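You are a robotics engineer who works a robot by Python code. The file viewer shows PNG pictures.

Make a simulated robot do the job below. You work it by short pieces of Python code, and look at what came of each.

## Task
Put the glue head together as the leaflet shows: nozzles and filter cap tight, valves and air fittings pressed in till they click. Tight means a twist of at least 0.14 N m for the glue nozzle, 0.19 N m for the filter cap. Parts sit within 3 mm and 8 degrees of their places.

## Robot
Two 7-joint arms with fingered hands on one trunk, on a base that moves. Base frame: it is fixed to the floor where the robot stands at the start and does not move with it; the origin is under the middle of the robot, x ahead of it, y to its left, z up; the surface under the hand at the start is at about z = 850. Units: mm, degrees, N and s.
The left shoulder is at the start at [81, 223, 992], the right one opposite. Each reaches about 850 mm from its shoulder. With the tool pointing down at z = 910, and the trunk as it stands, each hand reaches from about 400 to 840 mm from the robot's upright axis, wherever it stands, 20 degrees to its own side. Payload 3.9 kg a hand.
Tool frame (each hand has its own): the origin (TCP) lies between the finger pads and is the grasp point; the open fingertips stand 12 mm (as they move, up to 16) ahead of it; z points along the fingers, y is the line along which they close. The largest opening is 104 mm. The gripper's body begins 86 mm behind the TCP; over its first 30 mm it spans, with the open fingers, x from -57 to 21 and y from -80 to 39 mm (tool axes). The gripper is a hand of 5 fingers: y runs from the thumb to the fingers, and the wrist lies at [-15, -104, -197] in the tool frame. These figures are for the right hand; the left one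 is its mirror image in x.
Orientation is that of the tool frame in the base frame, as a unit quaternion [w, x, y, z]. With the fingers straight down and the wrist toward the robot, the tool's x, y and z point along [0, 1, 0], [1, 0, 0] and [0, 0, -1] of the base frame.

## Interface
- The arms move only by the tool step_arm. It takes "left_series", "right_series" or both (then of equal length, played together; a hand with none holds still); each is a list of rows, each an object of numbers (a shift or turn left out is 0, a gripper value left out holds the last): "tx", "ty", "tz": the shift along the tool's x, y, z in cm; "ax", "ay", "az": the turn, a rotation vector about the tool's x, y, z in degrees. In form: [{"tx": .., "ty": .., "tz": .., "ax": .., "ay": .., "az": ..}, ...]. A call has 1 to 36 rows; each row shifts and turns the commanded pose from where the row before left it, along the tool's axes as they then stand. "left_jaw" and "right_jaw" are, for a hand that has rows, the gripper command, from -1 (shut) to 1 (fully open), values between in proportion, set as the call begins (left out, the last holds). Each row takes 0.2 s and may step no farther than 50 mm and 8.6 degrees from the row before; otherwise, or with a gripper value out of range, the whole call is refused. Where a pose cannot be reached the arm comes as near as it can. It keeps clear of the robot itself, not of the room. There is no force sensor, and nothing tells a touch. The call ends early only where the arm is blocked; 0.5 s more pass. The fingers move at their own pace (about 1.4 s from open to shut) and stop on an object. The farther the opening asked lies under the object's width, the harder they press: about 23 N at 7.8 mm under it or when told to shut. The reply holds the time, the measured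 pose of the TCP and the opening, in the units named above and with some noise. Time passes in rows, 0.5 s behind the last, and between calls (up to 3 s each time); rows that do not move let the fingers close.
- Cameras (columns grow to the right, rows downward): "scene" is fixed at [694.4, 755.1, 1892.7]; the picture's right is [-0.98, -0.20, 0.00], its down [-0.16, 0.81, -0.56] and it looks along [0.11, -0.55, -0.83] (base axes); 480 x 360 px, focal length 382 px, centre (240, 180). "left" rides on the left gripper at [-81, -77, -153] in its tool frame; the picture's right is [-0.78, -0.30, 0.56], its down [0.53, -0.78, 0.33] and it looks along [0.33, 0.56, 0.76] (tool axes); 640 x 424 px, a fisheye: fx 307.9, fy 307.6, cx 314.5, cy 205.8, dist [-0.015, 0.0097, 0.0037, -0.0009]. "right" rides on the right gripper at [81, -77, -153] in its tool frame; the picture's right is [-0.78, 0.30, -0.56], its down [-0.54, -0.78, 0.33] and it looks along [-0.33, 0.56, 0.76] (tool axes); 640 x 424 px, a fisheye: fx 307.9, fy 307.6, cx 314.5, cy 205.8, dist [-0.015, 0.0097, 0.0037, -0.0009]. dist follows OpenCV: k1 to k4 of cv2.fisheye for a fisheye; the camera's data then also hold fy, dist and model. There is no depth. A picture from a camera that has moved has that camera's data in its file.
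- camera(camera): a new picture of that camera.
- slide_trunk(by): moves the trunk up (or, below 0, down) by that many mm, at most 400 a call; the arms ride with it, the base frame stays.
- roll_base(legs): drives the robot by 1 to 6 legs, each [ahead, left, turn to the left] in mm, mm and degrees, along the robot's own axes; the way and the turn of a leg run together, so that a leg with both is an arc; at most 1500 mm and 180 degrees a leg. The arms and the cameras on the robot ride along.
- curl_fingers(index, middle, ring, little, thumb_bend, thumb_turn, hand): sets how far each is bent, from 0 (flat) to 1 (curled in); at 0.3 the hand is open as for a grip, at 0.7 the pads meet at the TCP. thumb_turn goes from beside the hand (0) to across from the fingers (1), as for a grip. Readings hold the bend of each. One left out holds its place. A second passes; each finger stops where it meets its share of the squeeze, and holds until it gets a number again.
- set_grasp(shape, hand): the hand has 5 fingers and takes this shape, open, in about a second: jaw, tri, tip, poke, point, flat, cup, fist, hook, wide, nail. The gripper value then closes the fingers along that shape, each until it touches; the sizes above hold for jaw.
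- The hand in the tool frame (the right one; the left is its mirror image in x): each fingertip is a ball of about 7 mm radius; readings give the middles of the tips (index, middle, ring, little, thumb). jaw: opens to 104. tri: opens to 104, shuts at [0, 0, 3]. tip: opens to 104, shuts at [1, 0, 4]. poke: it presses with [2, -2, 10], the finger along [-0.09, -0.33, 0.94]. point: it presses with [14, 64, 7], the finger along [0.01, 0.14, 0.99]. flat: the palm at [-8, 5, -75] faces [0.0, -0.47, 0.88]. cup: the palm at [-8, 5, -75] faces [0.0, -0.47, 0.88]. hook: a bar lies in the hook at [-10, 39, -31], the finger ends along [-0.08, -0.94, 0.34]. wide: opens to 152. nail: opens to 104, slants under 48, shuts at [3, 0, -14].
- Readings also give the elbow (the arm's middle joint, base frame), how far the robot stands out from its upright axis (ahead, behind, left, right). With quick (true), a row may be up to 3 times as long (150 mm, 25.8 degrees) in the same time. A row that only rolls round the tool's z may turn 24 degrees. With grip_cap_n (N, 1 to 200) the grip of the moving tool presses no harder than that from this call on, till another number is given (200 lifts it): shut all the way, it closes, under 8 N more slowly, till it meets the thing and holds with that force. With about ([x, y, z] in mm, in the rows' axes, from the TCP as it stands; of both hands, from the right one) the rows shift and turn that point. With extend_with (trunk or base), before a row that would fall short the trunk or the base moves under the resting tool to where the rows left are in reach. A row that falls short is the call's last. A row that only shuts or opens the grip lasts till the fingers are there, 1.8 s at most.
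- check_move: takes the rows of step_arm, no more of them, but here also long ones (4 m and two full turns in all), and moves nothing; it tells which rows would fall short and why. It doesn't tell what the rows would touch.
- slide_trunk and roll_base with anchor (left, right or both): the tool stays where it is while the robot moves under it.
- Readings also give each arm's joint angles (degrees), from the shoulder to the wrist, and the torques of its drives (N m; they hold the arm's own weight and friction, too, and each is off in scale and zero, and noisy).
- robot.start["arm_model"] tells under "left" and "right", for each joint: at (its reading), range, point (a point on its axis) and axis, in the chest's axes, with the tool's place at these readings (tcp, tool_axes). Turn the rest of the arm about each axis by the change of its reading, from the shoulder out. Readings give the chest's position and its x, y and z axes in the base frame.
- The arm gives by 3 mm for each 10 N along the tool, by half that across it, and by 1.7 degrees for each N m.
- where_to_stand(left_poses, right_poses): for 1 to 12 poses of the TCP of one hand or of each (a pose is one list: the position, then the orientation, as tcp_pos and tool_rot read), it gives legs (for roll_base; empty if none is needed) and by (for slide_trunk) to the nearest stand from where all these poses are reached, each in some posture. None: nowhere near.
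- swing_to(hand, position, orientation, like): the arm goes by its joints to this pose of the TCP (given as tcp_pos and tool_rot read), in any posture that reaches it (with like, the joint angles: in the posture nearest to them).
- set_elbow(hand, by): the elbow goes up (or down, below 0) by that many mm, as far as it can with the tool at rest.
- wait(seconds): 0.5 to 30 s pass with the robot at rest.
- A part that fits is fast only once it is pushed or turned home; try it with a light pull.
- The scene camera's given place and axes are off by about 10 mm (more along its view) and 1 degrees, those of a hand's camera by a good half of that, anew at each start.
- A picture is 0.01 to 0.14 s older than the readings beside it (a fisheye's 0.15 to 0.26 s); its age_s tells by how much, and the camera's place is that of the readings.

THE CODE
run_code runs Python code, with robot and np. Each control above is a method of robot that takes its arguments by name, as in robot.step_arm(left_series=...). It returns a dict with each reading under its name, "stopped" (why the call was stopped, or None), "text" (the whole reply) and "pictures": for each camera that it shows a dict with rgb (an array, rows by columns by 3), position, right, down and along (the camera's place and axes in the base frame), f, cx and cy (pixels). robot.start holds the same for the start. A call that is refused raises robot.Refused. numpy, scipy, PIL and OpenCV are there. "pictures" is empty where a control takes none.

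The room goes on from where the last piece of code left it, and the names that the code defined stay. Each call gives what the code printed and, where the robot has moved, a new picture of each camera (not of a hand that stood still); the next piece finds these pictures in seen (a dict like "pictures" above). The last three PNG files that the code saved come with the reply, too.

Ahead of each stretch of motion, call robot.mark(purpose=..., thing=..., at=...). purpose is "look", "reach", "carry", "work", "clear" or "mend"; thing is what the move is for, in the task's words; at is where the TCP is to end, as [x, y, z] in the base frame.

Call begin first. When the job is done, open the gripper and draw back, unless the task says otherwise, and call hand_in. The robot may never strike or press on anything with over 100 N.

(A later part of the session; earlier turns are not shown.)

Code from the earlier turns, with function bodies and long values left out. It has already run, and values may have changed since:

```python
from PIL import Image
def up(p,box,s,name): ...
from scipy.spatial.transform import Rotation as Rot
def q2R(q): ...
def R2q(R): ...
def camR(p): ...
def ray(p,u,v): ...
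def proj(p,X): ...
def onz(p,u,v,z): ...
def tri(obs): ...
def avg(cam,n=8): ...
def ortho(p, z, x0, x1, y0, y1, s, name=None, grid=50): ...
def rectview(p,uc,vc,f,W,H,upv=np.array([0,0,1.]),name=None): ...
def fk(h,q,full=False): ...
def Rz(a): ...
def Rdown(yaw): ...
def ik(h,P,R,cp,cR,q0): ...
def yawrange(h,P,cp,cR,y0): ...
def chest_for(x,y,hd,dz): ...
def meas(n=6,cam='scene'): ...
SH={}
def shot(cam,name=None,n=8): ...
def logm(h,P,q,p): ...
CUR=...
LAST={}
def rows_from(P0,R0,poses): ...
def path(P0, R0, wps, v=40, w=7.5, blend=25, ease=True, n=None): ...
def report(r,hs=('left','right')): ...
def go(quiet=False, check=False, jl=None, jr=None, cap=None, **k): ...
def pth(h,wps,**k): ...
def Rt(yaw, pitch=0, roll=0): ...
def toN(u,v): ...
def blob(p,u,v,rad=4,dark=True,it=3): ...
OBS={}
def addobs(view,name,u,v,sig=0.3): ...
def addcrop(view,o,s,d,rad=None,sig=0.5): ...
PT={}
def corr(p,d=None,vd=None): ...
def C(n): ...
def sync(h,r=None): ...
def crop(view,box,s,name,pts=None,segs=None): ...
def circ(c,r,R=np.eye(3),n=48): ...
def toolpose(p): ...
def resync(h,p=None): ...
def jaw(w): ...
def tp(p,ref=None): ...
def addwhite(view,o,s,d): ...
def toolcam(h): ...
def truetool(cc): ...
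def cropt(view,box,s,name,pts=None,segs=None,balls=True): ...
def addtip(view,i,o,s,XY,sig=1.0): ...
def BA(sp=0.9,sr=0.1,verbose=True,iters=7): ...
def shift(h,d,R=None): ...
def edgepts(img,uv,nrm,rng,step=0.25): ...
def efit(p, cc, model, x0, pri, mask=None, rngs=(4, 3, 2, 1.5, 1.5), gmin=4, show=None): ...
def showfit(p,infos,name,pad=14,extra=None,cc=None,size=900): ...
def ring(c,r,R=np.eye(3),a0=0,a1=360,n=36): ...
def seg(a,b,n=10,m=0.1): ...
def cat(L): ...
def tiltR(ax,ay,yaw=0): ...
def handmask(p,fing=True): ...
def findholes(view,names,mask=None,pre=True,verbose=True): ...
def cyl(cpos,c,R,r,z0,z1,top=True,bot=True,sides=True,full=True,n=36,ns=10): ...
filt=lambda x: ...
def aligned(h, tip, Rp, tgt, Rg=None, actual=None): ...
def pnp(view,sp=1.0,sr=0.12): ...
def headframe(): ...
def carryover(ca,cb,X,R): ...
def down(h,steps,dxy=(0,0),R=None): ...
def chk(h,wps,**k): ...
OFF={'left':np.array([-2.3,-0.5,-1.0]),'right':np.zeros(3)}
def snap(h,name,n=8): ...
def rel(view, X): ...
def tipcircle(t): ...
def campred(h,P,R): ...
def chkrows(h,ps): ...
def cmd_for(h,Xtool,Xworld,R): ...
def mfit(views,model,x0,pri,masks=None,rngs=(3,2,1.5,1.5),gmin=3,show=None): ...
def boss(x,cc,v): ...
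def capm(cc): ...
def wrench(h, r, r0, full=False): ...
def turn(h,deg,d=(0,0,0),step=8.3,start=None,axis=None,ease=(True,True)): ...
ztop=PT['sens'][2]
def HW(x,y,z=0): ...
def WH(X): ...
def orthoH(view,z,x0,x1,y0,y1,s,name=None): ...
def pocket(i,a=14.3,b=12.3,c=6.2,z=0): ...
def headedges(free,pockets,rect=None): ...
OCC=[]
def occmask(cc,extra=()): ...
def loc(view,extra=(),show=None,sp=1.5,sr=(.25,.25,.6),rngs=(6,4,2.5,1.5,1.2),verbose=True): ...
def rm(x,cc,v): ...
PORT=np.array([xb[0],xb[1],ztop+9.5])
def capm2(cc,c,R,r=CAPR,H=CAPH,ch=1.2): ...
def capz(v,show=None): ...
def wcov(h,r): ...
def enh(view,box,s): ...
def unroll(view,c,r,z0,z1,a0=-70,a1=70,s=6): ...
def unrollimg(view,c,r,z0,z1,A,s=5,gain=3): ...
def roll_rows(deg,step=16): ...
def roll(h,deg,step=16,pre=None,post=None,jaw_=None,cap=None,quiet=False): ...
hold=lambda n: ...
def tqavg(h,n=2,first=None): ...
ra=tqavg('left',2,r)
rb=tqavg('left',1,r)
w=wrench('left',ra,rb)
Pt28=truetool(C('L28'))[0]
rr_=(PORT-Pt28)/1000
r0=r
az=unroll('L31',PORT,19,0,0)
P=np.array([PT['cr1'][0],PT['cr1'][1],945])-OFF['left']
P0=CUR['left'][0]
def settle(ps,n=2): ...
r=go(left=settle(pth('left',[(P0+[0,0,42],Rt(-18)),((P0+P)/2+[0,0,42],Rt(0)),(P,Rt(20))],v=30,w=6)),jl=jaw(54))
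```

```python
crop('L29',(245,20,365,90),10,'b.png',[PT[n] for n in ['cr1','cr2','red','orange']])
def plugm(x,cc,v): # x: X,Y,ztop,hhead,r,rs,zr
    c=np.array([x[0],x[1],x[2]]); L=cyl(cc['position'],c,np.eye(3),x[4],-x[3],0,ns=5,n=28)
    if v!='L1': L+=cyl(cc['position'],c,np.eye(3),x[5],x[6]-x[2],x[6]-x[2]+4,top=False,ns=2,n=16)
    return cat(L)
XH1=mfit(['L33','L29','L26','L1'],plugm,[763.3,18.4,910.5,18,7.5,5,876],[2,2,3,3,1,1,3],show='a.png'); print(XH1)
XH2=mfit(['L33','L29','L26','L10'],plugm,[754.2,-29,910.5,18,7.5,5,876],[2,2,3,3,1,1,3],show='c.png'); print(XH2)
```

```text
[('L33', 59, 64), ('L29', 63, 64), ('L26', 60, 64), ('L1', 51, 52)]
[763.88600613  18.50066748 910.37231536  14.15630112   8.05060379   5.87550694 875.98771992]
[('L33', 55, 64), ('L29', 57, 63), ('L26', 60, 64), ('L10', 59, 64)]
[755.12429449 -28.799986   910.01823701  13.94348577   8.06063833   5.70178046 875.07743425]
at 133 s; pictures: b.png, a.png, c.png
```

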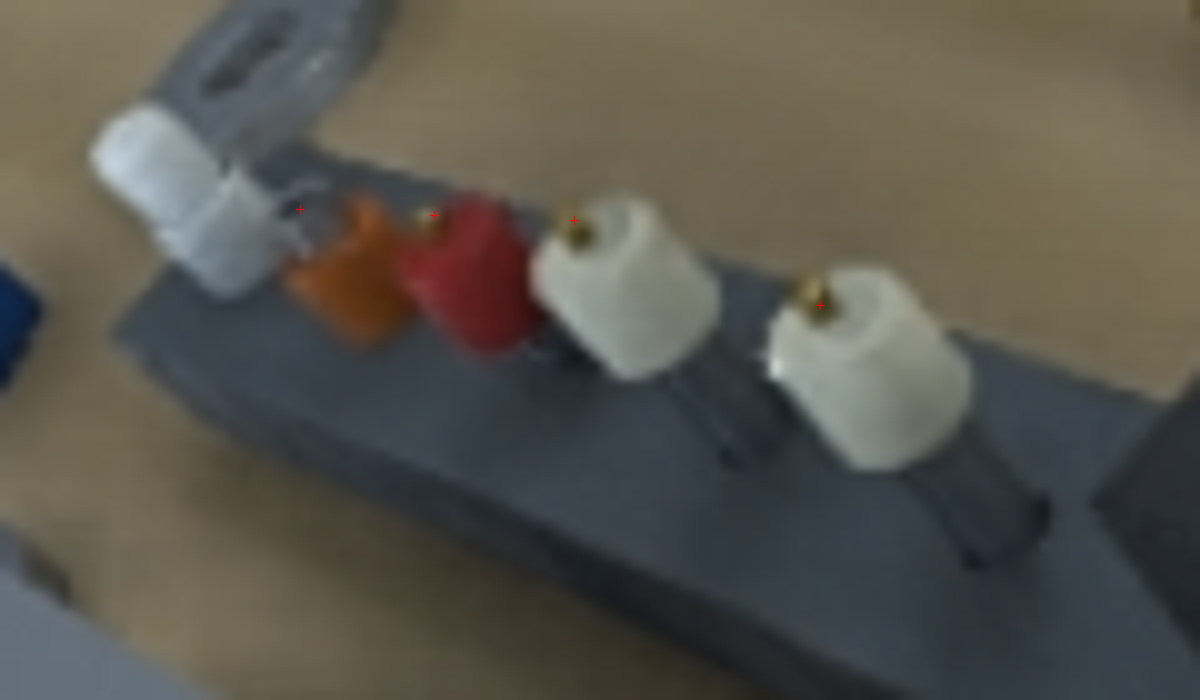

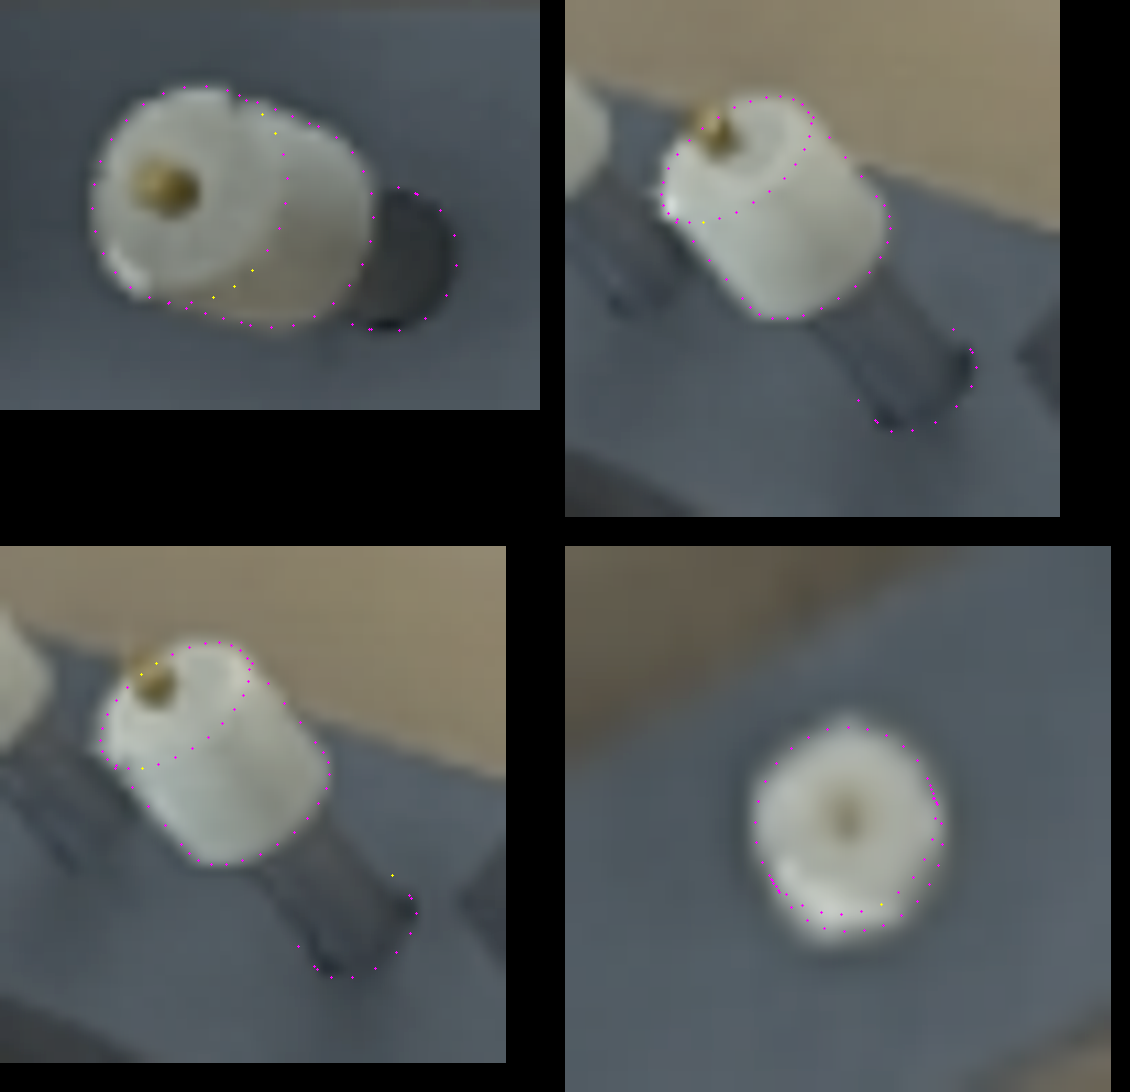

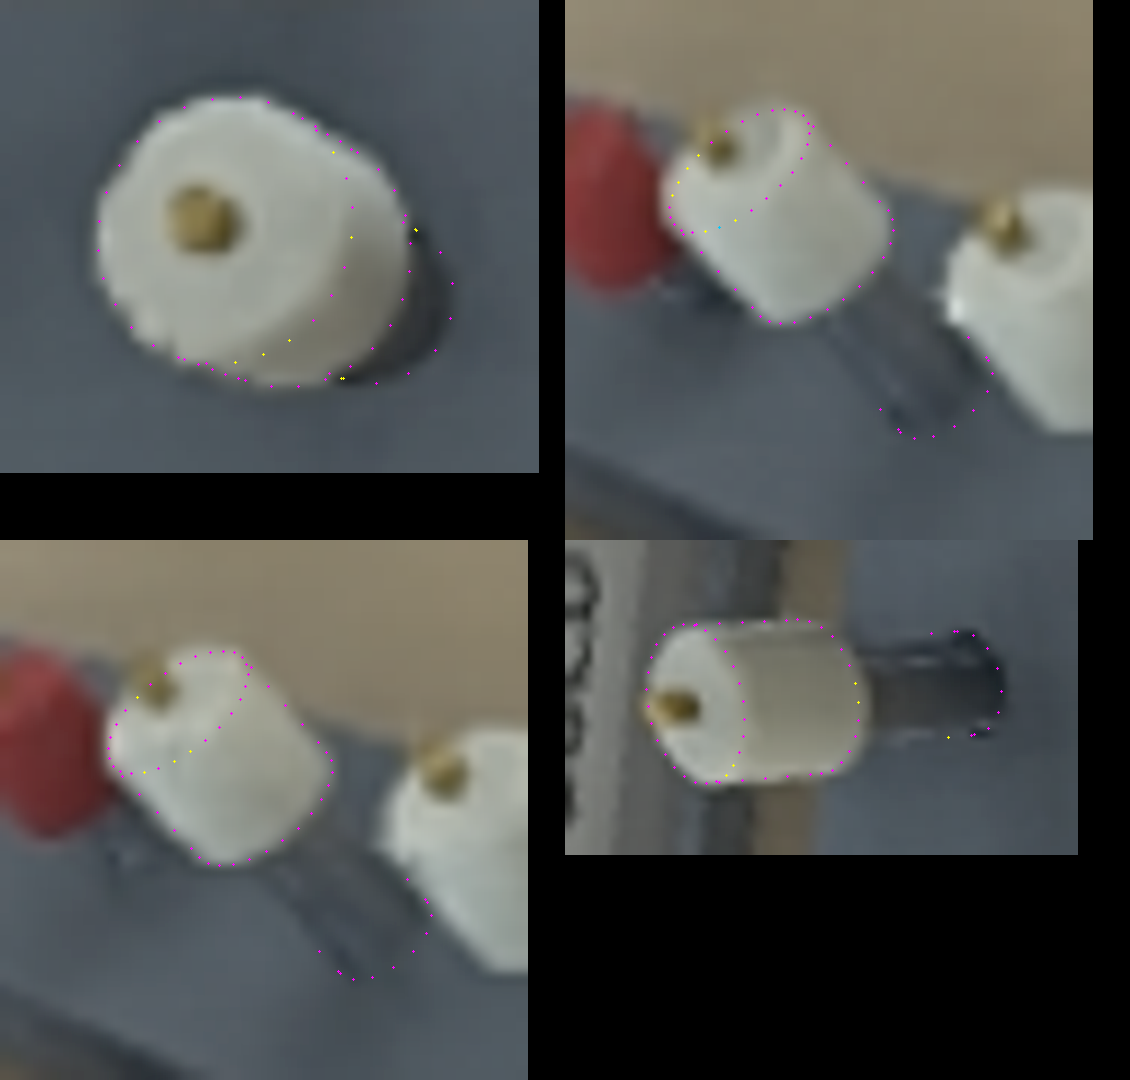

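```python
def target_for(view,X,Xtool,R=None):
    # commanded TCP so that the tool point Xtool lands on X, using this view's offset
    p=SH[view]; Pt,Rr=truetool(C(view)); off=Pt-p['cmd'][0]; R=p['cmd'][1] if R is None else R
    return np.array(X)-R@np.array(Xtool)-off
PL=target_for('L33',[XH1[0],XH1[1],905.0],[1.2,0,3.5]); print(PL)
rr=LAST['r']; CUR['right']=[np.array(rr['right_tcp_pos']),q2R(rr['right_tool_rot'])]
RV=(np.array([895,-285,985.]),Rt(45,25))
p=campred('right',*RV); print(p['position'],[proj(p,X).round() for X in (HW(-63,86,20),HW(0,34,20),HW(-55,-7,30),HW(-55,-151,0),HW(0,-192,0),[763,18,900])])
psr=pth('right',[RV],v=38,w=6)
print(chkrows('right',psr))
```

```text
[765.62267053  18.70482124 911.19922505]
[ 746.41994021 -319.72400181 1086.81918253] [array([132.,  23.]), array([167.,  48.]), array([136.,  41.]), array([121., 122.]), array([173., 160.]), array([49., 69.])]
right hand would fall short: row 9, 10, 11, 12, 13 (row 9: joint 7 at its end (1 is at the shoulder); short by 19.0 mm and 3.0 degrees; another posture of the arm reaches the last pose; with extend_with the robot looks for a place from which the rows are in reach)
right fingertips at the last pose, as now bent (base frame): [[927.0, -242.0, 1008.0], [940.0, -253.0, 1007.0], [951.0, -266.0, 1011.0], [955.0, -284.0, 1027.0], [856.0, -322.0, 959.0]]
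at 133 s; pictures: scene
```

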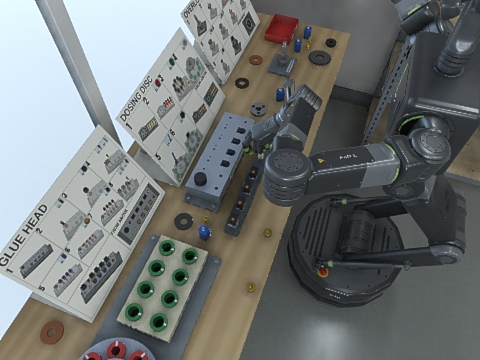

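```python
addcrop('R1',(170,320),6,dict(m3top=(489,476),m4top=(700,587)))
addcrop('S0',(230,0),8,dict(m3top=(547,324),m4top=(627,221)))
for n in ('m3top','m4top'): PT[n],e=tri([(C(v),*OBS[(v,n)][:2]) for v in ('R1','S0')]); print(n,PT[n],e)
ims=[]
for n,v in (('m1top','L29'),('m2top','R1'),('m3top','R1'),('m4top','R1')):
    c=PT[n]; ims.append(ortho(C(v),895,c[0]-40,c[0]+40,c[1]-40,c[1]+40,5,grid=0)[:400,:400])
Image.fromarray(np.vstack([np.hstack(ims[:2]),np.hstack(ims[2:])])).save('a.png')
```

```text
m3top [ 699.66495047 -582.26040203  899.82597194] [array([-0. , -0.4]), array([ 0.2, -0. ])]
m4top [ 667.16459541 -673.5301762   899.43540649] [array([-0. , -0.2]), array([ 0.1, -0. ])]
at 133 s; pictures: a.png
```

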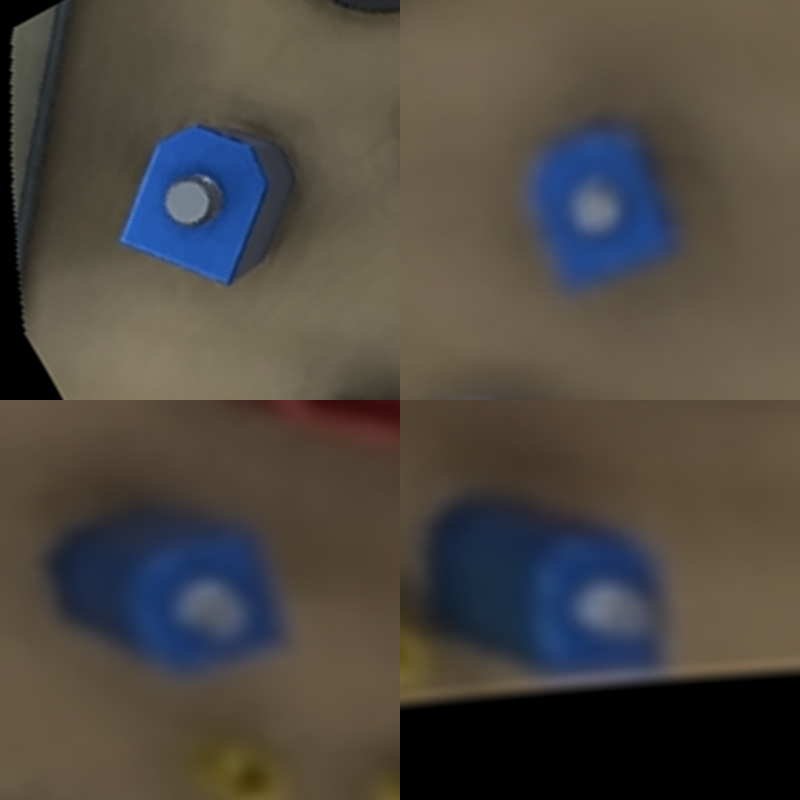

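```python
rr=LAST['r']; cpN=np.array(rr['chest position']); cRN=np.array(rr['chest axes']).T
def iks(h,P,R,seeds,c=None,cr=None):
    out=[]
    for s in seeds:
        q,e=ik(h,P,R,cpN if c is None else c,cRN if cr is None else cr,s)
        if e<2:
            pts=fk(h,q,True)[2]; out.append((q.round().astype(int).tolist(),((cpN if c is None else c)+(cRN if cr is None else cr)@pts[3]).round().astype(int).tolist()))
    return out
flip=[[85,45,-80,100,55,-80,60],[85,45,-80,100,55,-80,-100],[85,90,-90,80,60,-50,60],[85,90,-90,80,60,-50,-120]]; nof=[[85,45,-80,100,-125,80,-110],[85,45,-80,100,-125,80,60]]
for n,P,ys in [('m2',[738,-292,892],(-68,-158)),('m3',[700,-582,892],(-73,17)),('m4',[667,-673,892],(-95,-185)),('p2',HW(-55,-55,20),(-10.5,79.5)),('p3',HW(-55,-103,20),(-10.5,79.5)),('p4',HW(-55,-151,20),(-10.5,79.5))]:
    for y in ys: print(n,y,'flip',iks('right',P,Rt(y),flip)[:2],'now',iks('right',P,Rt(y),nof)[:1])
print('vantage',iks('right',*RV,flip))
for y in (68,158,-202): print('m1',y,iks('left',[887,298,892],Rt(y),[[90,60,-95,100,60,-70,100],[90,60,-95,100,60,-70,-120]]))
```

```text
m2 -68 flip [([80, 32, -93, 111, 52, -113, 136], [573, -481, 1121]), ([81, 32, -94, 111, 53, -112, 136], [574, -481, 1124])] now [([80, 32, -94, 111, -128, 113, -44], [574, -481, 1122])]
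m2 -158 flip [([86, 22, -98, 76, 102, -113, -155], [607, -436, 1148]), ([86, 22, -98, 76, 102, -113, -155], [606, -436, 1148])] now [([89, 22, -103, 76, -74, 110, 24], [609, -434, 1161])]
m3 -73 flip [([71, 72, -82, 108, 44, -88, 104], [381, -605, 1142]), ([81, 72, -94, 108, 46, -86, 106], [385, -605, 1157])] now [([73, 72, -84, 108, -136, 88, -76], [382, -605, 1145])]
m3 17 flip [([70, 85, -83, 95, 102, -40, -24], [312, -613, 1166]), ([51, 85, -62, 95, 99, -42, -23], [309, -612, 1157])] now [([48, 85, -59, 95, -81, 43, 157], [309, -612, 1155])]
m4 -95 flip [([72, 75, -82, 95, 48, -91, 110], [366, -608, 1148]), ([81, 75, -93, 95, 51, -89, 111], [369, -608, 1161])] now [([73, 75, -83, 95, -131, 91, -70], [367, -608, 1150])]
m4 -185 flip [([86, 51, -102, 43, 91, -113, 166], [497, -558, 1156]), ([86, 51, -101, 43, 91, -113, 166], [497, -558, 1155])] now [([86, 51, -101, 43, -90, 113, -14], [497, -558, 1155])]
p2 -10.5 flip [([81, -11, -87, 70, 42, -85, 83], [639, -253, 1123]), ([62, -16, -61, 70, 12, -95, 64], [603, -220, 1034])] now [([82, -11, -89, 70, -137, 85, -96], [640, -253, 1128])]
p2 79.5 flip [([80, -3, -80, 55, 95, -61, -37], [639, -294, 1118]), ([71, -7, -62, 55, 77, -71, -38], [628, -277, 1076])] now [([70, -7, -60, 55, -105, 72, 142], [627, -274, 1072])]
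p3 -10.5 flip [([81, -2, -87, 80, 42, -87, 84], [639, -304, 1119]), ([60, -8, -60, 80, 14, -98, 63], [601, -265, 1017])] now [([82, -2, -89, 80, -137, 86, -95], [640, -304, 1126])]
p3 79.5 flip [([80, 5, -80, 64, 96, -61, -36], [633, -344, 1115]), ([70, 2, -62, 64, 79, -72, -36], [622, -325, 1066])] now [([69, 1, -60, 64, -103, 74, 143], [620, -321, 1061])]
p4 -10.5 flip [([80, 7, -87, 89, 42, -88, 84], [632, -352, 1117]), ([58, 0, -59, 89, 16, -100, 62], [594, -308, 1006])] now [([82, 7, -88, 89, -137, 87, -95], [633, -352, 1124])]
p4 79.5 flip [([79, 13, -80, 71, 97, -61, -37], [621, -388, 1114]), ([69, 10, -61, 71, 81, -73, -37], [611, -368, 1061])] now [([67, 9, -59, 71, -101, 75, 143], [610, -364, 1055])]
vantage [([74, 48, -75, 87, 106, -34, -32], [504, -547, 1116]), ([59, 42, -50, 87, 91, -47, -29], [502, -525, 1056]), ([83, 49, -88, 87, 116, -28, -36], [507, -551, 1146]), ([76, 48, -77, 87, 107, -33, -32], [504, -548, 1121])]
m1 68 [([88, 59, -101, 93, 53, -91, 116], [609, 395, 1166])]
m1 158 [([88, 35, -104, 39, 94, -113, 169], [685, 286, 1156])]
m1 -202 [([88, 35, -104, 39, 94, -113, 169], [685, 286, 1156])]
at 133 s; pictures: none, as the robot has not moved
```

```python
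qr=rr['right_joint angles']; res=[]
T_=[HW(-63,86,45),HW(-63,86,0),HW(0,34,30),HW(-55,-7,50),HW(-55,-151,0),HW(0,-192,0),HW(-82,-100,0)]
for yaw in (-20,-10,0,10,20,30):
  for pit in (0,10,20,30):
    for rol in (20,35,50,65):
        R=Rt(yaw,pit,rol); cam=np.array([800,-370,1075.]); P=cam-R@toolcam('right')['position']
        p=campred('right',P,R); U=proj(p,np.array(T_))
        if U[:,0].min()<40 or U[:,0].max()>300 or U[:,1].min()<40 or U[:,1].max()>380: continue
        q,e=ik('right',P,R,cpN,cRN,[85,45,-80,100,-125,80,-110])
        if e<2: res.append((yaw,pit,rol,P.round().tolist(),q.round().tolist(),U[0].round().tolist(),U[4].round().tolist()))
for a in res: print(a)
```

```text
(-10, 0, 65, [891.0, -285.0, 940.0], [52.0, 47.0, -60.0, 83.0, -67.0, 25.0, -158.0], [70.0, 287.0], [150.0, 335.0])
(-10, 10, 65, [913.0, -289.0, 955.0], [45.0, 40.0, -44.0, 79.0, -71.0, 28.0, -170.0], [62.0, 296.0], [136.0, 358.0])
(0, 0, 65, [874.0, -271.0, 940.0], [50.0, 44.0, -53.0, 78.0, -61.0, 38.0, -170.0], [98.0, 239.0], [172.0, 293.0])
(10, 0, 65, [856.0, -259.0, 940.0], [38.0, 23.0, -14.0, 74.0, -90.0, 71.0, -170.0], [130.0, 196.0], [198.0, 254.0])
at 133 s; pictures: none, as the robot has not moved
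```

```python
res=[]
for yaw in (-40,-30,-20,-10,0,10):
  for pit in (-30,-20,-10,0):
    for rol in (40,50,60,70,80):
        R=Rt(yaw,pit,rol); cam=np.array([800,-370,1095.]); P=cam-R@toolcam('right')['position']
        p=campred('right',P,R); U=proj(p,np.array(T_))
        if U[:,0].min()<45 or U[:,0].max()>310 or U[:,1].min()<40 or U[:,1].max()>380: continue
        q,e=ik('right',P,R,cpN,cRN,[85,45,-80,100,-125,80,-110])
        if e<2 and q[6]>-162:
            el=cpN+cRN@fk('right',q,True)[2][3]; res.append((yaw,pit,rol,P.round().tolist(),q.round().tolist(),U[0].round().tolist(),U[4].round().tolist(),el.round().tolist()))
for a in res: print(a)
```

```text
(-30, -30, 60, [837.0, -291.0, 934.0], [57.0, 56.0, -66.0, 101.0, -106.0, 39.0, -83.0], [79.0, 350.0], [173.0, 339.0], [443.0, -569.0, 1076.0])
(-20, -30, 60, [823.0, -286.0, 934.0], [58.0, 56.0, -65.0, 98.0, -91.0, 41.0, -104.0], [73.0, 292.0], [165.0, 292.0], [445.0, -569.0, 1077.0])
(-20, -30, 70, [839.0, -267.0, 949.0], [55.0, 54.0, -63.0, 99.0, -93.0, 33.0, -97.0], [121.0, 323.0], [214.0, 317.0], [446.0, -563.0, 1063.0])
(-20, -30, 80, [856.0, -251.0, 967.0], [52.0, 52.0, -62.0, 99.0, -97.0, 25.0, -88.0], [171.0, 350.0], [265.0, 339.0], [448.0, -556.0, 1051.0])
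(-20, -20, 60, [849.0, -295.0, 935.0], [58.0, 55.0, -67.0, 95.0, -95.0, 34.0, -109.0], [61.0, 306.0], [155.0, 321.0], [449.0, -566.0, 1075.0])
(-20, -20, 70, [863.0, -275.0, 951.0], [55.0, 53.0, -65.0, 96.0, -95.0, 26.0, -104.0], [111.0, 337.0], [205.0, 346.0], [451.0, -559.0, 1061.0])
(-20, -10, 60, [875.0, -305.0, 941.0], [59.0, 54.0, -68.0, 93.0, -98.0, 26.0, -113.0], [48.0, 318.0], [141.0, 348.0], [455.0, -563.0, 1074.0])
(-10, -30, 60, [808.0, -283.0, 934.0], [59.0, 55.0, -65.0, 94.0, -78.0, 47.0, -121.0], [73.0, 235.0], [165.0, 245.0], [451.0, -566.0, 1076.0])
(-10, -30, 70, [821.0, -261.0, 949.0], [55.0, 54.0, -62.0, 95.0, -77.0, 39.0, -117.0], [118.0, 267.0], [211.0, 271.0], [448.0, -561.0, 1062.0])
(-10, -30, 80, [835.0, -243.0, 967.0], [51.0, 52.0, -59.0, 96.0, -76.0, 32.0, -113.0], [166.0, 296.0], [259.0, 294.0], [448.0, -554.0, 1047.0])
(-10, -20, 60, [836.0, -288.0, 935.0], [58.0, 53.0, -65.0, 91.0, -79.0, 39.0, -129.0], [69.0, 250.0], [160.0, 274.0], [455.0, -562.0, 1072.0])
(-10, -20, 70, [846.0, -266.0, 951.0], [54.0, 52.0, -62.0, 92.0, -75.0, 33.0, -128.0], [116.0, 282.0], [207.0, 300.0], [454.0, -555.0, 1056.0])
(-10, -20, 80, [856.0, -247.0, 971.0], [50.0, 49.0, -57.0, 92.0, -72.0, 27.0, -127.0], [164.0, 310.0], [257.0, 322.0], [454.0, -546.0, 1037.0])
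(-10, -10, 60, [863.0, -293.0, 941.0], [58.0, 52.0, -65.0, 88.0, -78.0, 32.0, -138.0], [64.0, 264.0], [151.0, 302.0], [461.0, -557.0, 1067.0])
(-10, -10, 70, [870.0, -270.0, 958.0], [53.0, 50.0, -60.0, 88.0, -71.0, 28.0, -141.0], [111.0, 296.0], [201.0, 328.0], [461.0, -548.0, 1048.0])
(-10, -10, 80, [877.0, -251.0, 979.0], [48.0, 46.0, -53.0, 88.0, -66.0, 25.0, -144.0], [160.0, 324.0], [252.0, 350.0], [461.0, -534.0, 1023.0])
(-10, 0, 60, [888.0, -297.0, 952.0], [57.0, 50.0, -64.0, 85.0, -74.0, 26.0, -151.0], [56.0, 277.0], [139.0, 329.0], [468.0, -551.0, 1061.0])
(-10, 0, 70, [893.0, -274.0, 969.0], [51.0, 46.0, -56.0, 85.0, -65.0, 25.0, -157.0], [104.0, 308.0], [190.0, 355.0], [469.0, -537.0, 1035.0])
(0, -30, 60, [793.0, -283.0, 934.0], [60.0, 53.0, -65.0, 89.0, -69.0, 54.0, -135.0], [81.0, 178.0], [170.0, 198.0], [460.0, -561.0, 1076.0])
(0, -30, 70, [801.0, -259.0, 949.0], [55.0, 52.0, -61.0, 91.0, -66.0, 48.0, -132.0], [122.0, 212.0], [213.0, 225.0], [455.0, -558.0, 1062.0])
(0, -30, 80, [812.0, -239.0, 967.0], [51.0, 51.0, -58.0, 93.0, -64.0, 41.0, -129.0], [165.0, 242.0], [257.0, 248.0], [451.0, -552.0, 1046.0])
(0, -20, 60, [821.0, -283.0, 935.0], [59.0, 52.0, -64.0, 86.0, -69.0, 47.0, -144.0], [84.0, 195.0], [170.0, 229.0], [465.0, -556.0, 1069.0])
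(0, -20, 70, [827.0, -259.0, 951.0], [54.0, 50.0, -60.0, 88.0, -64.0, 42.0, -143.0], [127.0, 228.0], [215.0, 255.0], [461.0, -550.0, 1052.0])
(0, -20, 80, [834.0, -239.0, 971.0], [49.0, 48.0, -55.0, 89.0, -60.0, 38.0, -142.0], [171.0, 258.0], [262.0, 277.0], [459.0, -541.0, 1033.0])
(0, -10, 60, [848.0, -283.0, 941.0], [57.0, 49.0, -62.0, 84.0, -67.0, 42.0, -155.0], [86.0, 213.0], [167.0, 259.0], [471.0, -549.0, 1061.0])
(0, -10, 70, [851.0, -259.0, 958.0], [53.0, 47.0, -57.0, 84.0, -61.0, 39.0, -155.0], [129.0, 245.0], [214.0, 285.0], [469.0, -540.0, 1042.0])
(0, -10, 80, [855.0, -239.0, 979.0], [48.0, 44.0, -51.0, 85.0, -56.0, 36.0, -156.0], [175.0, 274.0], [263.0, 307.0], [467.0, -528.0, 1019.0])
(10, -30, 50, [776.0, -312.0, 923.0], [66.0, 51.0, -69.0, 81.0, -68.0, 68.0, -151.0], [64.0, 85.0], [147.0, 123.0], [479.0, -556.0, 1091.0])
(10, -30, 60, [778.0, -285.0, 934.0], [62.0, 51.0, -66.0, 84.0, -64.0, 63.0, -147.0], [96.0, 123.0], [182.0, 153.0], [472.0, -555.0, 1077.0])
(10, -30, 70, [782.0, -261.0, 949.0], [57.0, 51.0, -62.0, 86.0, -60.0, 57.0, -143.0], [131.0, 158.0], [220.0, 180.0], [465.0, -553.0, 1063.0])
(10, -30, 80, [789.0, -239.0, 967.0], [53.0, 50.0, -58.0, 89.0, -56.0, 51.0, -139.0], [170.0, 189.0], [261.0, 203.0], [459.0, -549.0, 1047.0])
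(10, -20, 50, [806.0, -307.0, 923.0], [65.0, 50.0, -68.0, 80.0, -68.0, 60.0, -158.0], [72.0, 106.0], [149.0, 156.0], [483.0, -551.0, 1084.0])
(10, -20, 60, [806.0, -281.0, 935.0], [60.0, 49.0, -64.0, 81.0, -62.0, 57.0, -156.0], [106.0, 143.0], [187.0, 185.0], [477.0, -549.0, 1069.0])
(10, -20, 70, [807.0, -256.0, 951.0], [55.0, 48.0, -60.0, 83.0, -58.0, 53.0, -153.0], [143.0, 177.0], [228.0, 211.0], [471.0, -544.0, 1052.0])
(10, -20, 80, [811.0, -235.0, 971.0], [51.0, 47.0, -56.0, 85.0, -53.0, 48.0, -151.0], [184.0, 206.0], [272.0, 233.0], [467.0, -538.0, 1035.0])
at 133 s; pictures: none, as the robot has not moved
```

```python
R=Rt(0,-20,70); RV=(np.array([800,-370,1135.])-R@toolcam('right')['position'],R); print(RV[0])
psr=pth('right',[RV],v=38,w=6.5); print(chkrows('right',psr))
psl=pth('left',[(PL+[0,0,12],Rt(20)),(PL,Rt(20))],v=8)
robot.mark(purpose='reach',thing='heater',at=list(PL))
r=go(left=psl,right=settle(psr,1),jl=jaw(36))
r=go(left=down('left',[0]),jl=-1,cap=9,quiet=True); r=go(left=down('left',[0,0]),quiet=True); print(r['left_fingertips'],tipcircle(r['left_fingertips']))
snap('left','L34'); snap('right','R2',12)
cc=loc('L34'); loc('R2',show='b.png',rngs=(8,6,4,2.5,1.5,1.2))
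HEAT=dict(r=8.0,h=14.6,rs=4.85)
def headm(cc,c,R,r,h): return cyl(cc['position'],c,R,r,-h,0,ns=5,n=28)
x,i=efit(SH['L34'],cc,lambda x: cat(headm(cc,x[:3],tiltR(*x[3:]),8,14.4)),[*XH1[:3],0,0],[1.5,1.5,.3,1,1],mask=handmask(SH['L34']),show='a.png'); print(x,i['good'],i['n']); Pt,Rr=truetool(cc); print(Rr.T@(x[:3]-Pt))
```

```text
[ 826.87424667 -259.34672427  991.18566193]
every row is in reach
right fingertips at the last pose, as now bent (base frame): [[881.0, -254.0, 976.0], [877.0, -259.0, 961.0], [872.0, -268.0, 947.0], [867.0, -291.0, 941.0], [770.0, -257.0, 1012.0]]
left P [763.4  17.8 910.4] err [-2.2 -0.9 -0.8] rerr [ 0.1  0.1 -0.2] w 36.3 q [95.9, 35.4, -109.2, 125.7, 50.8, -93.9, 122.6] tq [12.69, -0.38, 5.46, 0.39, -0.66, -0.31, -0.01] elb [689.9, 289.8, 1192.6]
right P [ 825.7 -259.4  991.7] err [-1.2 -0.1  0.5] rerr [-0.1  0.1 -0.3] w 103.8 q [58.5, 52.4, -59.6, 91.8, -66.3, 44.1, -135.7] tq [13.12, 3.15, 8.17, 1.88, 0.33, -0.76, -0.08] elb [461.2, -558.2, 1066.5]
t 137.1 stopped None chest [314.0, -59.0, 1179.8]
[[-9.0, 6.1, 3.2], [9.0, 12.0, 3.8], [25.3, -5.7, -64.2], [36.1, -7.1, -68.8], [-1.2, -13.0, 3.8]] (array([ 3.01, -0.14]), 13.53, 3.6)
loc L34 338 / 338 rms 0.18 vd [ 1.16  0.22 -0.55  0.17  0.11 -0.14] off [-1.85 -0.54 -1.67] [ 0.06  0.14 -0.32]
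loc R2 411 / 412 rms 0.21 vd [-0.56  2.53 -2.01  0.06  0.03 -0.07] off [-1.72  2.7  -2.32] [-0.13  0.24 -0.34]
[763.08734152  21.64633037 910.47226622  -0.28144373   0.08386575] 13 14
[ 3.51384264  0.53012739 -0.93769374]
at 139 s; pictures: scene, right, left, b.png, a.png
```

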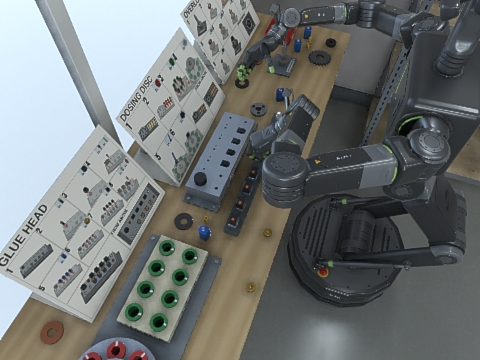

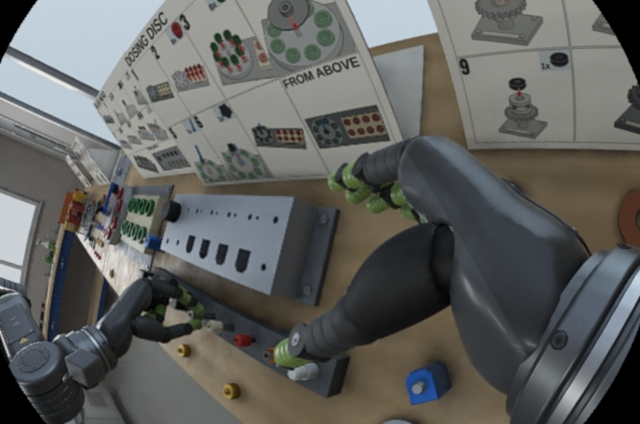

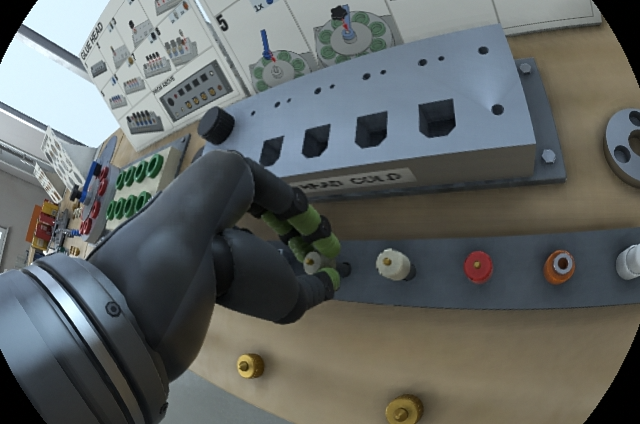

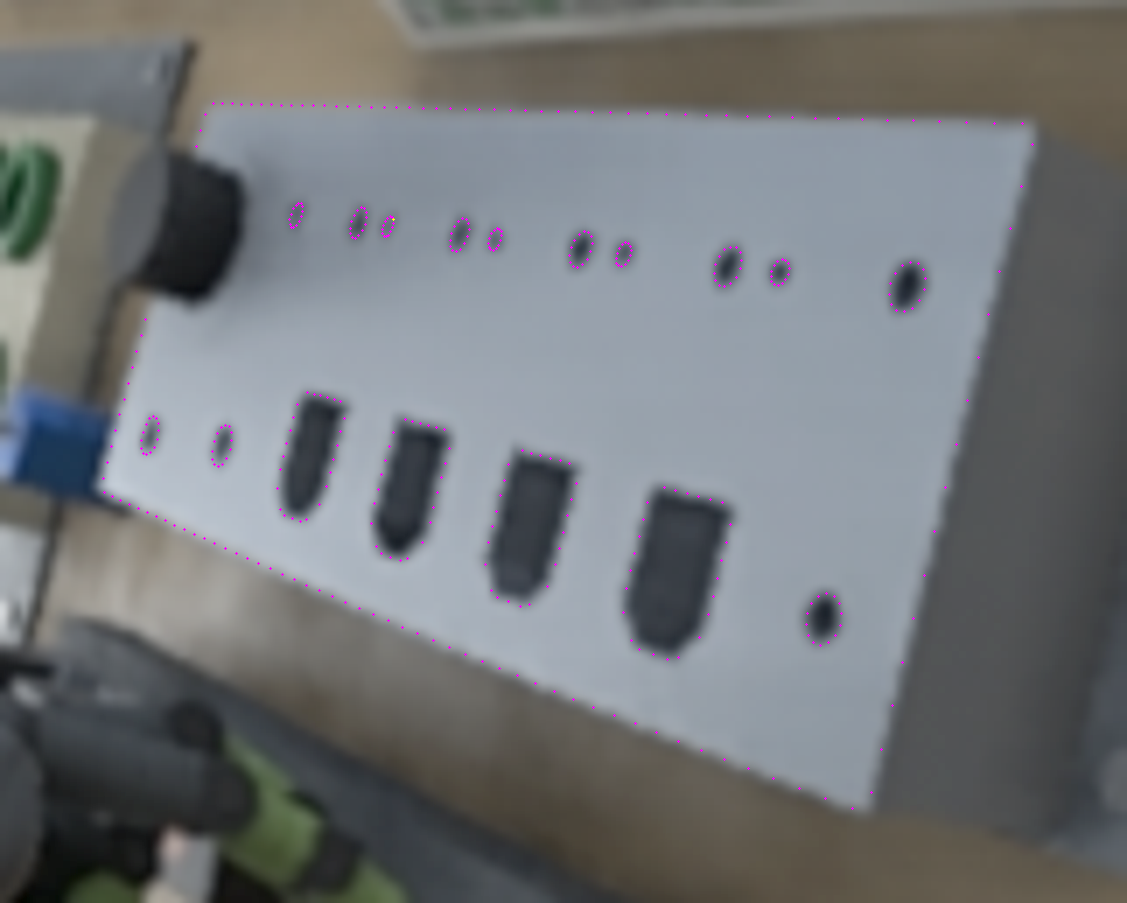

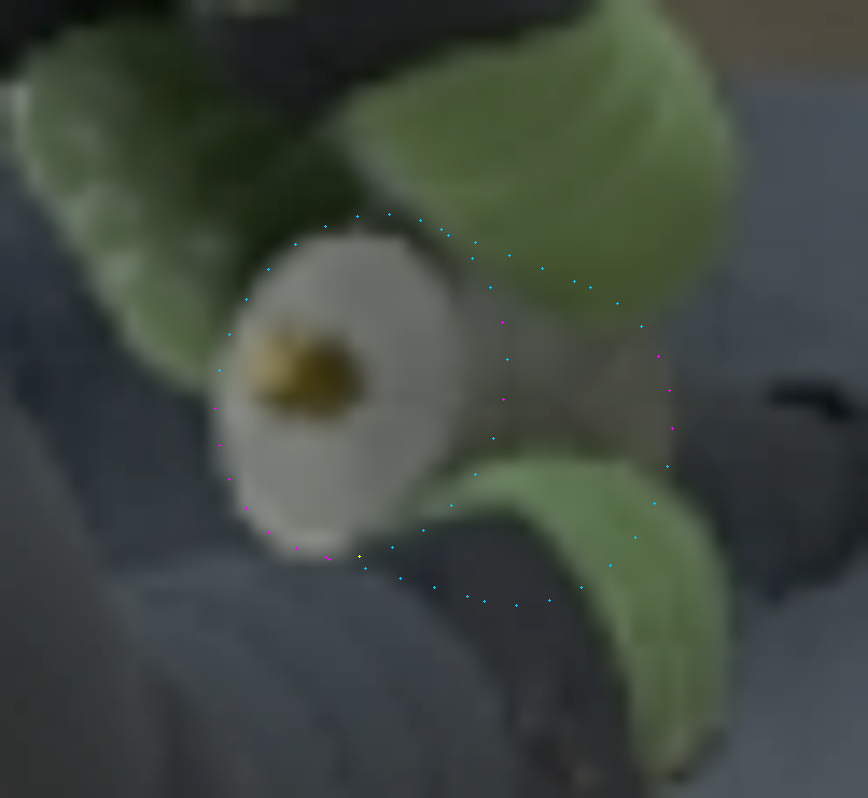

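```python
P0,R0=CUR['left']; d=R0@np.array([-2.9,-0.3,0])
OFF['left']=np.array([-1.8,0,-1.8])
hov=cmd_for('left',[3.3,0.3,-0.9],HW(-63,86,14.5+42+14),Rt(20))
robot.mark(purpose='carry',thing='heater',at=list(hov))
ps_=[(P0+d+[0,0,z],R0) for z in (0,4,11,20,32)]
ps_+=path(*ps_[-1],[(P0+d+[5,5,72],R0),(hov+[-8,-10,8],R0),(hov,R0)],v=28,ease=True,blend=15)
r=go(left=settle(ps_)); print(r['left_fingertips'],tipcircle(r['left_fingertips']))
snap('left','L35'); snap('right','R3',16)
cl=loc('L35'); 
def occ_other(h): 
    P=CUR[h][0]; return [(P,45,P[2]-55,P[2]+60)]
cr=loc('R3',occ_other('left'),rngs=(8,6,4,2.5,1.5,1.2))
Pt,Rr=truetool(cl); top=Pt+Rr@np.array([3.3,0.3,-0.9])
crop('L35',(290,230,400,320),9,'a.png',[top,top-[0,0,56.5]])
u,v=proj(cr,top-[0,0,28]).astype(int); crop('R3',(u-35,v-25,u+35,v+25),14,'b.png',[top,top-[0,0,56.5]])
```

```text
left P [877.5 160.  974.5] err [-2.9  0.1 -1.7] rerr [ 0.  -0.2  0.3] w 6.6 q [103.0, 57.7, -105.2, 111.5, 55.7, -79.0, 88.0] tq [12.14, -1.56, 7.14, -0.67, -0.82, 0.02, -0.05] elb [611.7, 393.6, 1211.4]
t 143.0 stopped None chest [313.5, -57.5, 1182.0]
[[-8.3, 5.9, 4.2], [9.0, 12.0, 3.8], [24.7, -5.5, -66.1], [37.1, -5.6, -70.7], [-0.1, -11.7, 3.2]] (array([3.3 , 0.59]), 12.75, 3.73)
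loc L35 284 / 286 rms 0.16 vd [1.65 0.78 0.54 0.03 0.22 0.03] off [-1.53  1.13 -1.06] [ 0.03 -0.03  0.08]
loc R3 381 / 381 rms 0.22 vd [ 0.28  2.32 -2.3   0.09  0.17  0.03] off [-1.37  3.43 -2.2 ] [-0.17  0.33 -0.34]
at 143 s; pictures: scene, left, a.png, b.png
```

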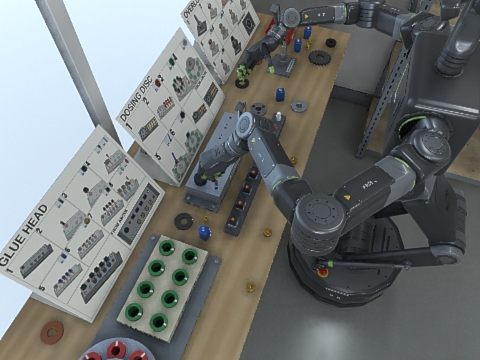

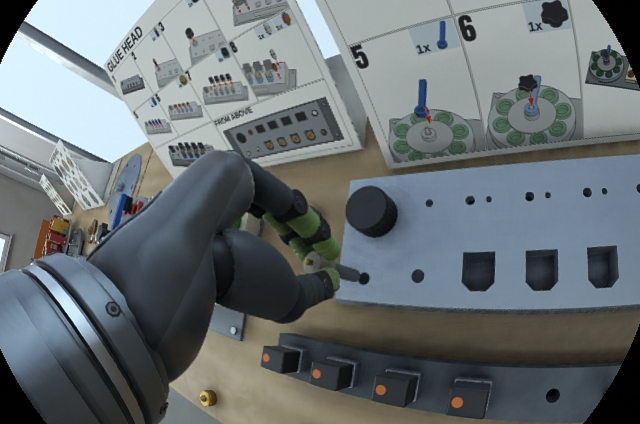

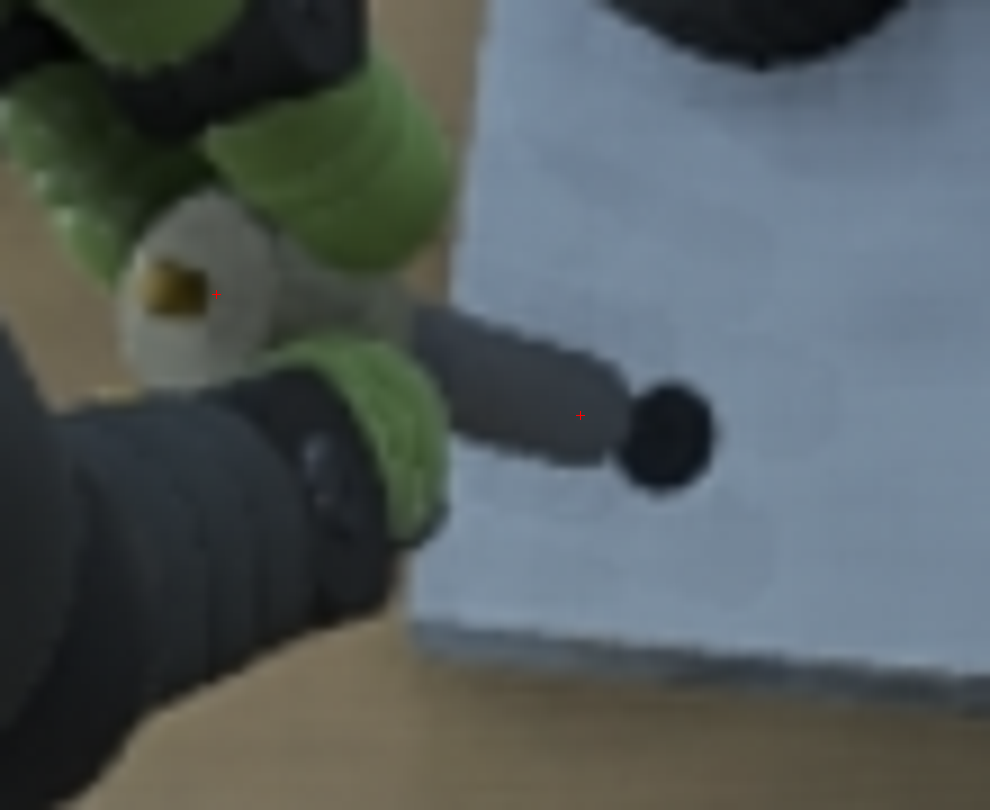

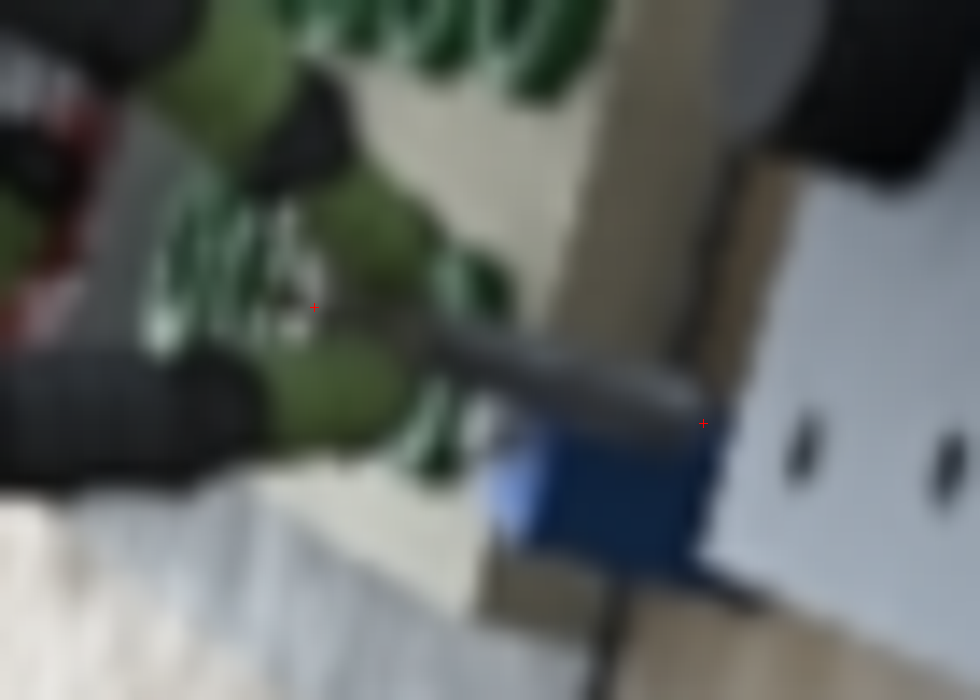

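```python
def stemm(cc,c,R,rs,z0,L,ch,ns=12,n=24):
    # sides from depth z0 to L-ch below c, and outline of a chamfered tip
    out=cyl(cc['position'],c,R,rs,-(L-ch),-z0,top=False,bot=False,ns=ns)
    v=R.T@(cc['position']-(c-R[:,2]*L)); az=np.degrees(np.arctan2(v[1],v[0])); el=np.arctan2(v[2],np.hypot(v[0],v[1]))
    # support points of the convex hull of two rings
    t=np.radians(az+np.linspace(-80,80,n//2)); 
    def f(t):
        e=np.stack([np.cos(t),np.sin(t),0*t],-1); k=np.clip(np.cos(t-np.radians(az))/np.tan(el),0,None)   # slope of the tangent plane
        a=np.arctan(k)[:,None]
        return c+(e*(rs-ch+ch*np.cos(a))+np.array([0,0,-1.])*(L-ch+ch*np.sin(a)))@R.T
    out.append((f(t),f(t+0.01))); return out
def heat2(x,cc,v):
    c=x[:3]; R=tiltR(x[3],x[4])
    if cc['cam']=='left': return cat(cyl(cc['position'],c,R,8,-14.4,-0.5,ns=3,n=28,full=False)+stemm(cc,c,R,x[6],22,x[5],x[7]))
    return cat(stemm(cc,c,R,x[6],22,x[5],x[7]))
m35=handmask(SH['L35'])
xh=mfit(['L35','R3'],heat2,[*(top+[0.5,1,0]),0,-1,55,4.8,1.5],[2,2,.5,4,4,4,.3,.7],masks={'L35':m35},rngs=(3,2.5,2,1.5,1.5),gmin=2,show='a.png'); print(xh.round(2))
Rp=tiltR(*xh[3:5]); tip=xh[:3]-Rp[:,2]*xh[5]; print(WH(tip).round(2),Rr.T@(xh[:3]-Pt))
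```

```text
[('L35', 37, 37), ('R3', 33, 36)]
[877.85 164.87 976.07   0.26  -0.71  60.13   4.99   1.51]
[-62.57  88.17  11.13] [ 3.98234061  0.34657292 -0.91457628]
at 143 s; pictures: a.png
```

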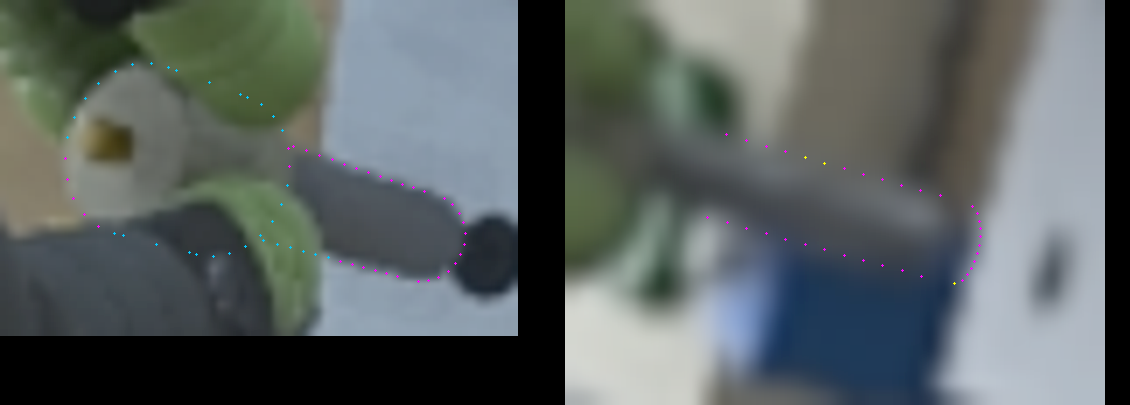

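```python
xh=mfit(['L35','R3'],lambda x,cc,v: heat2(x,cc,v) if v=='L35' else cat(stemm(cc,x[:3],tiltR(x[3],x[4]),x[6],22,x[5],x[7])[:2]),[*xh[:5],55,4.9,1.5],[2,2,.5,4,4,.1,.3,.7],masks={'L35':m35},rngs=(3,2.5,2,1.5,1.5),gmin=2); print(xh.round(2))
Rp=tiltR(*xh[3:5]); tip=xh[:3]-Rp[:,2]*xh[5]; print(WH(tip).round(2))
T=aligned('left',tip,Rp,HW(-63,86,5),actual=Pt)
HOLD=(cl,xh[:3].copy(),Rp.copy())
r=go(left=settle(pth('left',[T],v=4,w=1.5)))
snap('left','L36'); snap('right','R4',16); cl=loc('L36'); cr=loc('R4',occ_other('left'),rngs=(8,6,4,2.5,1.5,1.2)); Pt,Rr=truetool(cl)
c0,R0_=carryover(HOLD[0],cl,*HOLD[1:]); a0=Rot.from_matrix(R0_).as_rotvec(degrees=True)
xh2=mfit(['L36','R4'],heat2,[*c0,a0[0],a0[1],55,4.9,1.5],[1,1,.5,3,3,3,.3,.7],masks={'L36':handmask(SH['L36'])},rngs=(2,1.5,1.5),gmin=2,show='a.png'); print(xh2.round(2))
Rp=tiltR(*xh2[3:5]); tip=xh2[:3]-Rp[:,2]*xh2[5]; print(WH(tip).round(2),WH(c0-R0_[:,2]*55).round(2))
u,v=proj(cr,c0-[0,0,40]).astype(int); crop('R4',(u-25,v-18,u+25,v+18),20,'b.png',[c0-R0_[:,2]*55])
```

```text
[('L35', 38, 38), ('R3', 19, 23)]
[878.05 165.25 976.13  -2.92   0.58  55.     4.91   1.46]
[-63.17  85.32  16.4 ]
left P [879.5 156.4 963.8] err [-0.7 -1.4 -0.9] rerr [0.3 0.3 0.1] w 6.6 q [101.9, 55.4, -106.2, 111.2, 53.3, -80.9, 89.2] tq [12.95, -0.76, 6.3, -0.48, -0.74, 0.02, 0.02] elb [623.0, 381.4, 1208.1]
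t 144.5 stopped None chest [313.6, -57.7, 1182.0]
loc L36 271 / 275 rms 0.17 vd [ 1.07  1.2  -0.17  0.05  0.18 -0.11] off [-0.47 -0.35 -1.01] [0.2  0.5  0.07]
loc R4 376 / 377 rms 0.21 vd [-0.14  2.44 -2.13  0.08  0.11  0.04] off [-1.57  3.34 -2.11] [-0.18  0.28 -0.33]
[('L36', 34, 38), ('R4', 36, 36)]
[878.71 161.67 965.09  -1.87   1.1   52.78   4.85   1.54]
[-62.51  82.9    7.53] [-62.21  84.8    5.07]
at 145 s; pictures: scene, left, a.png, b.png
```

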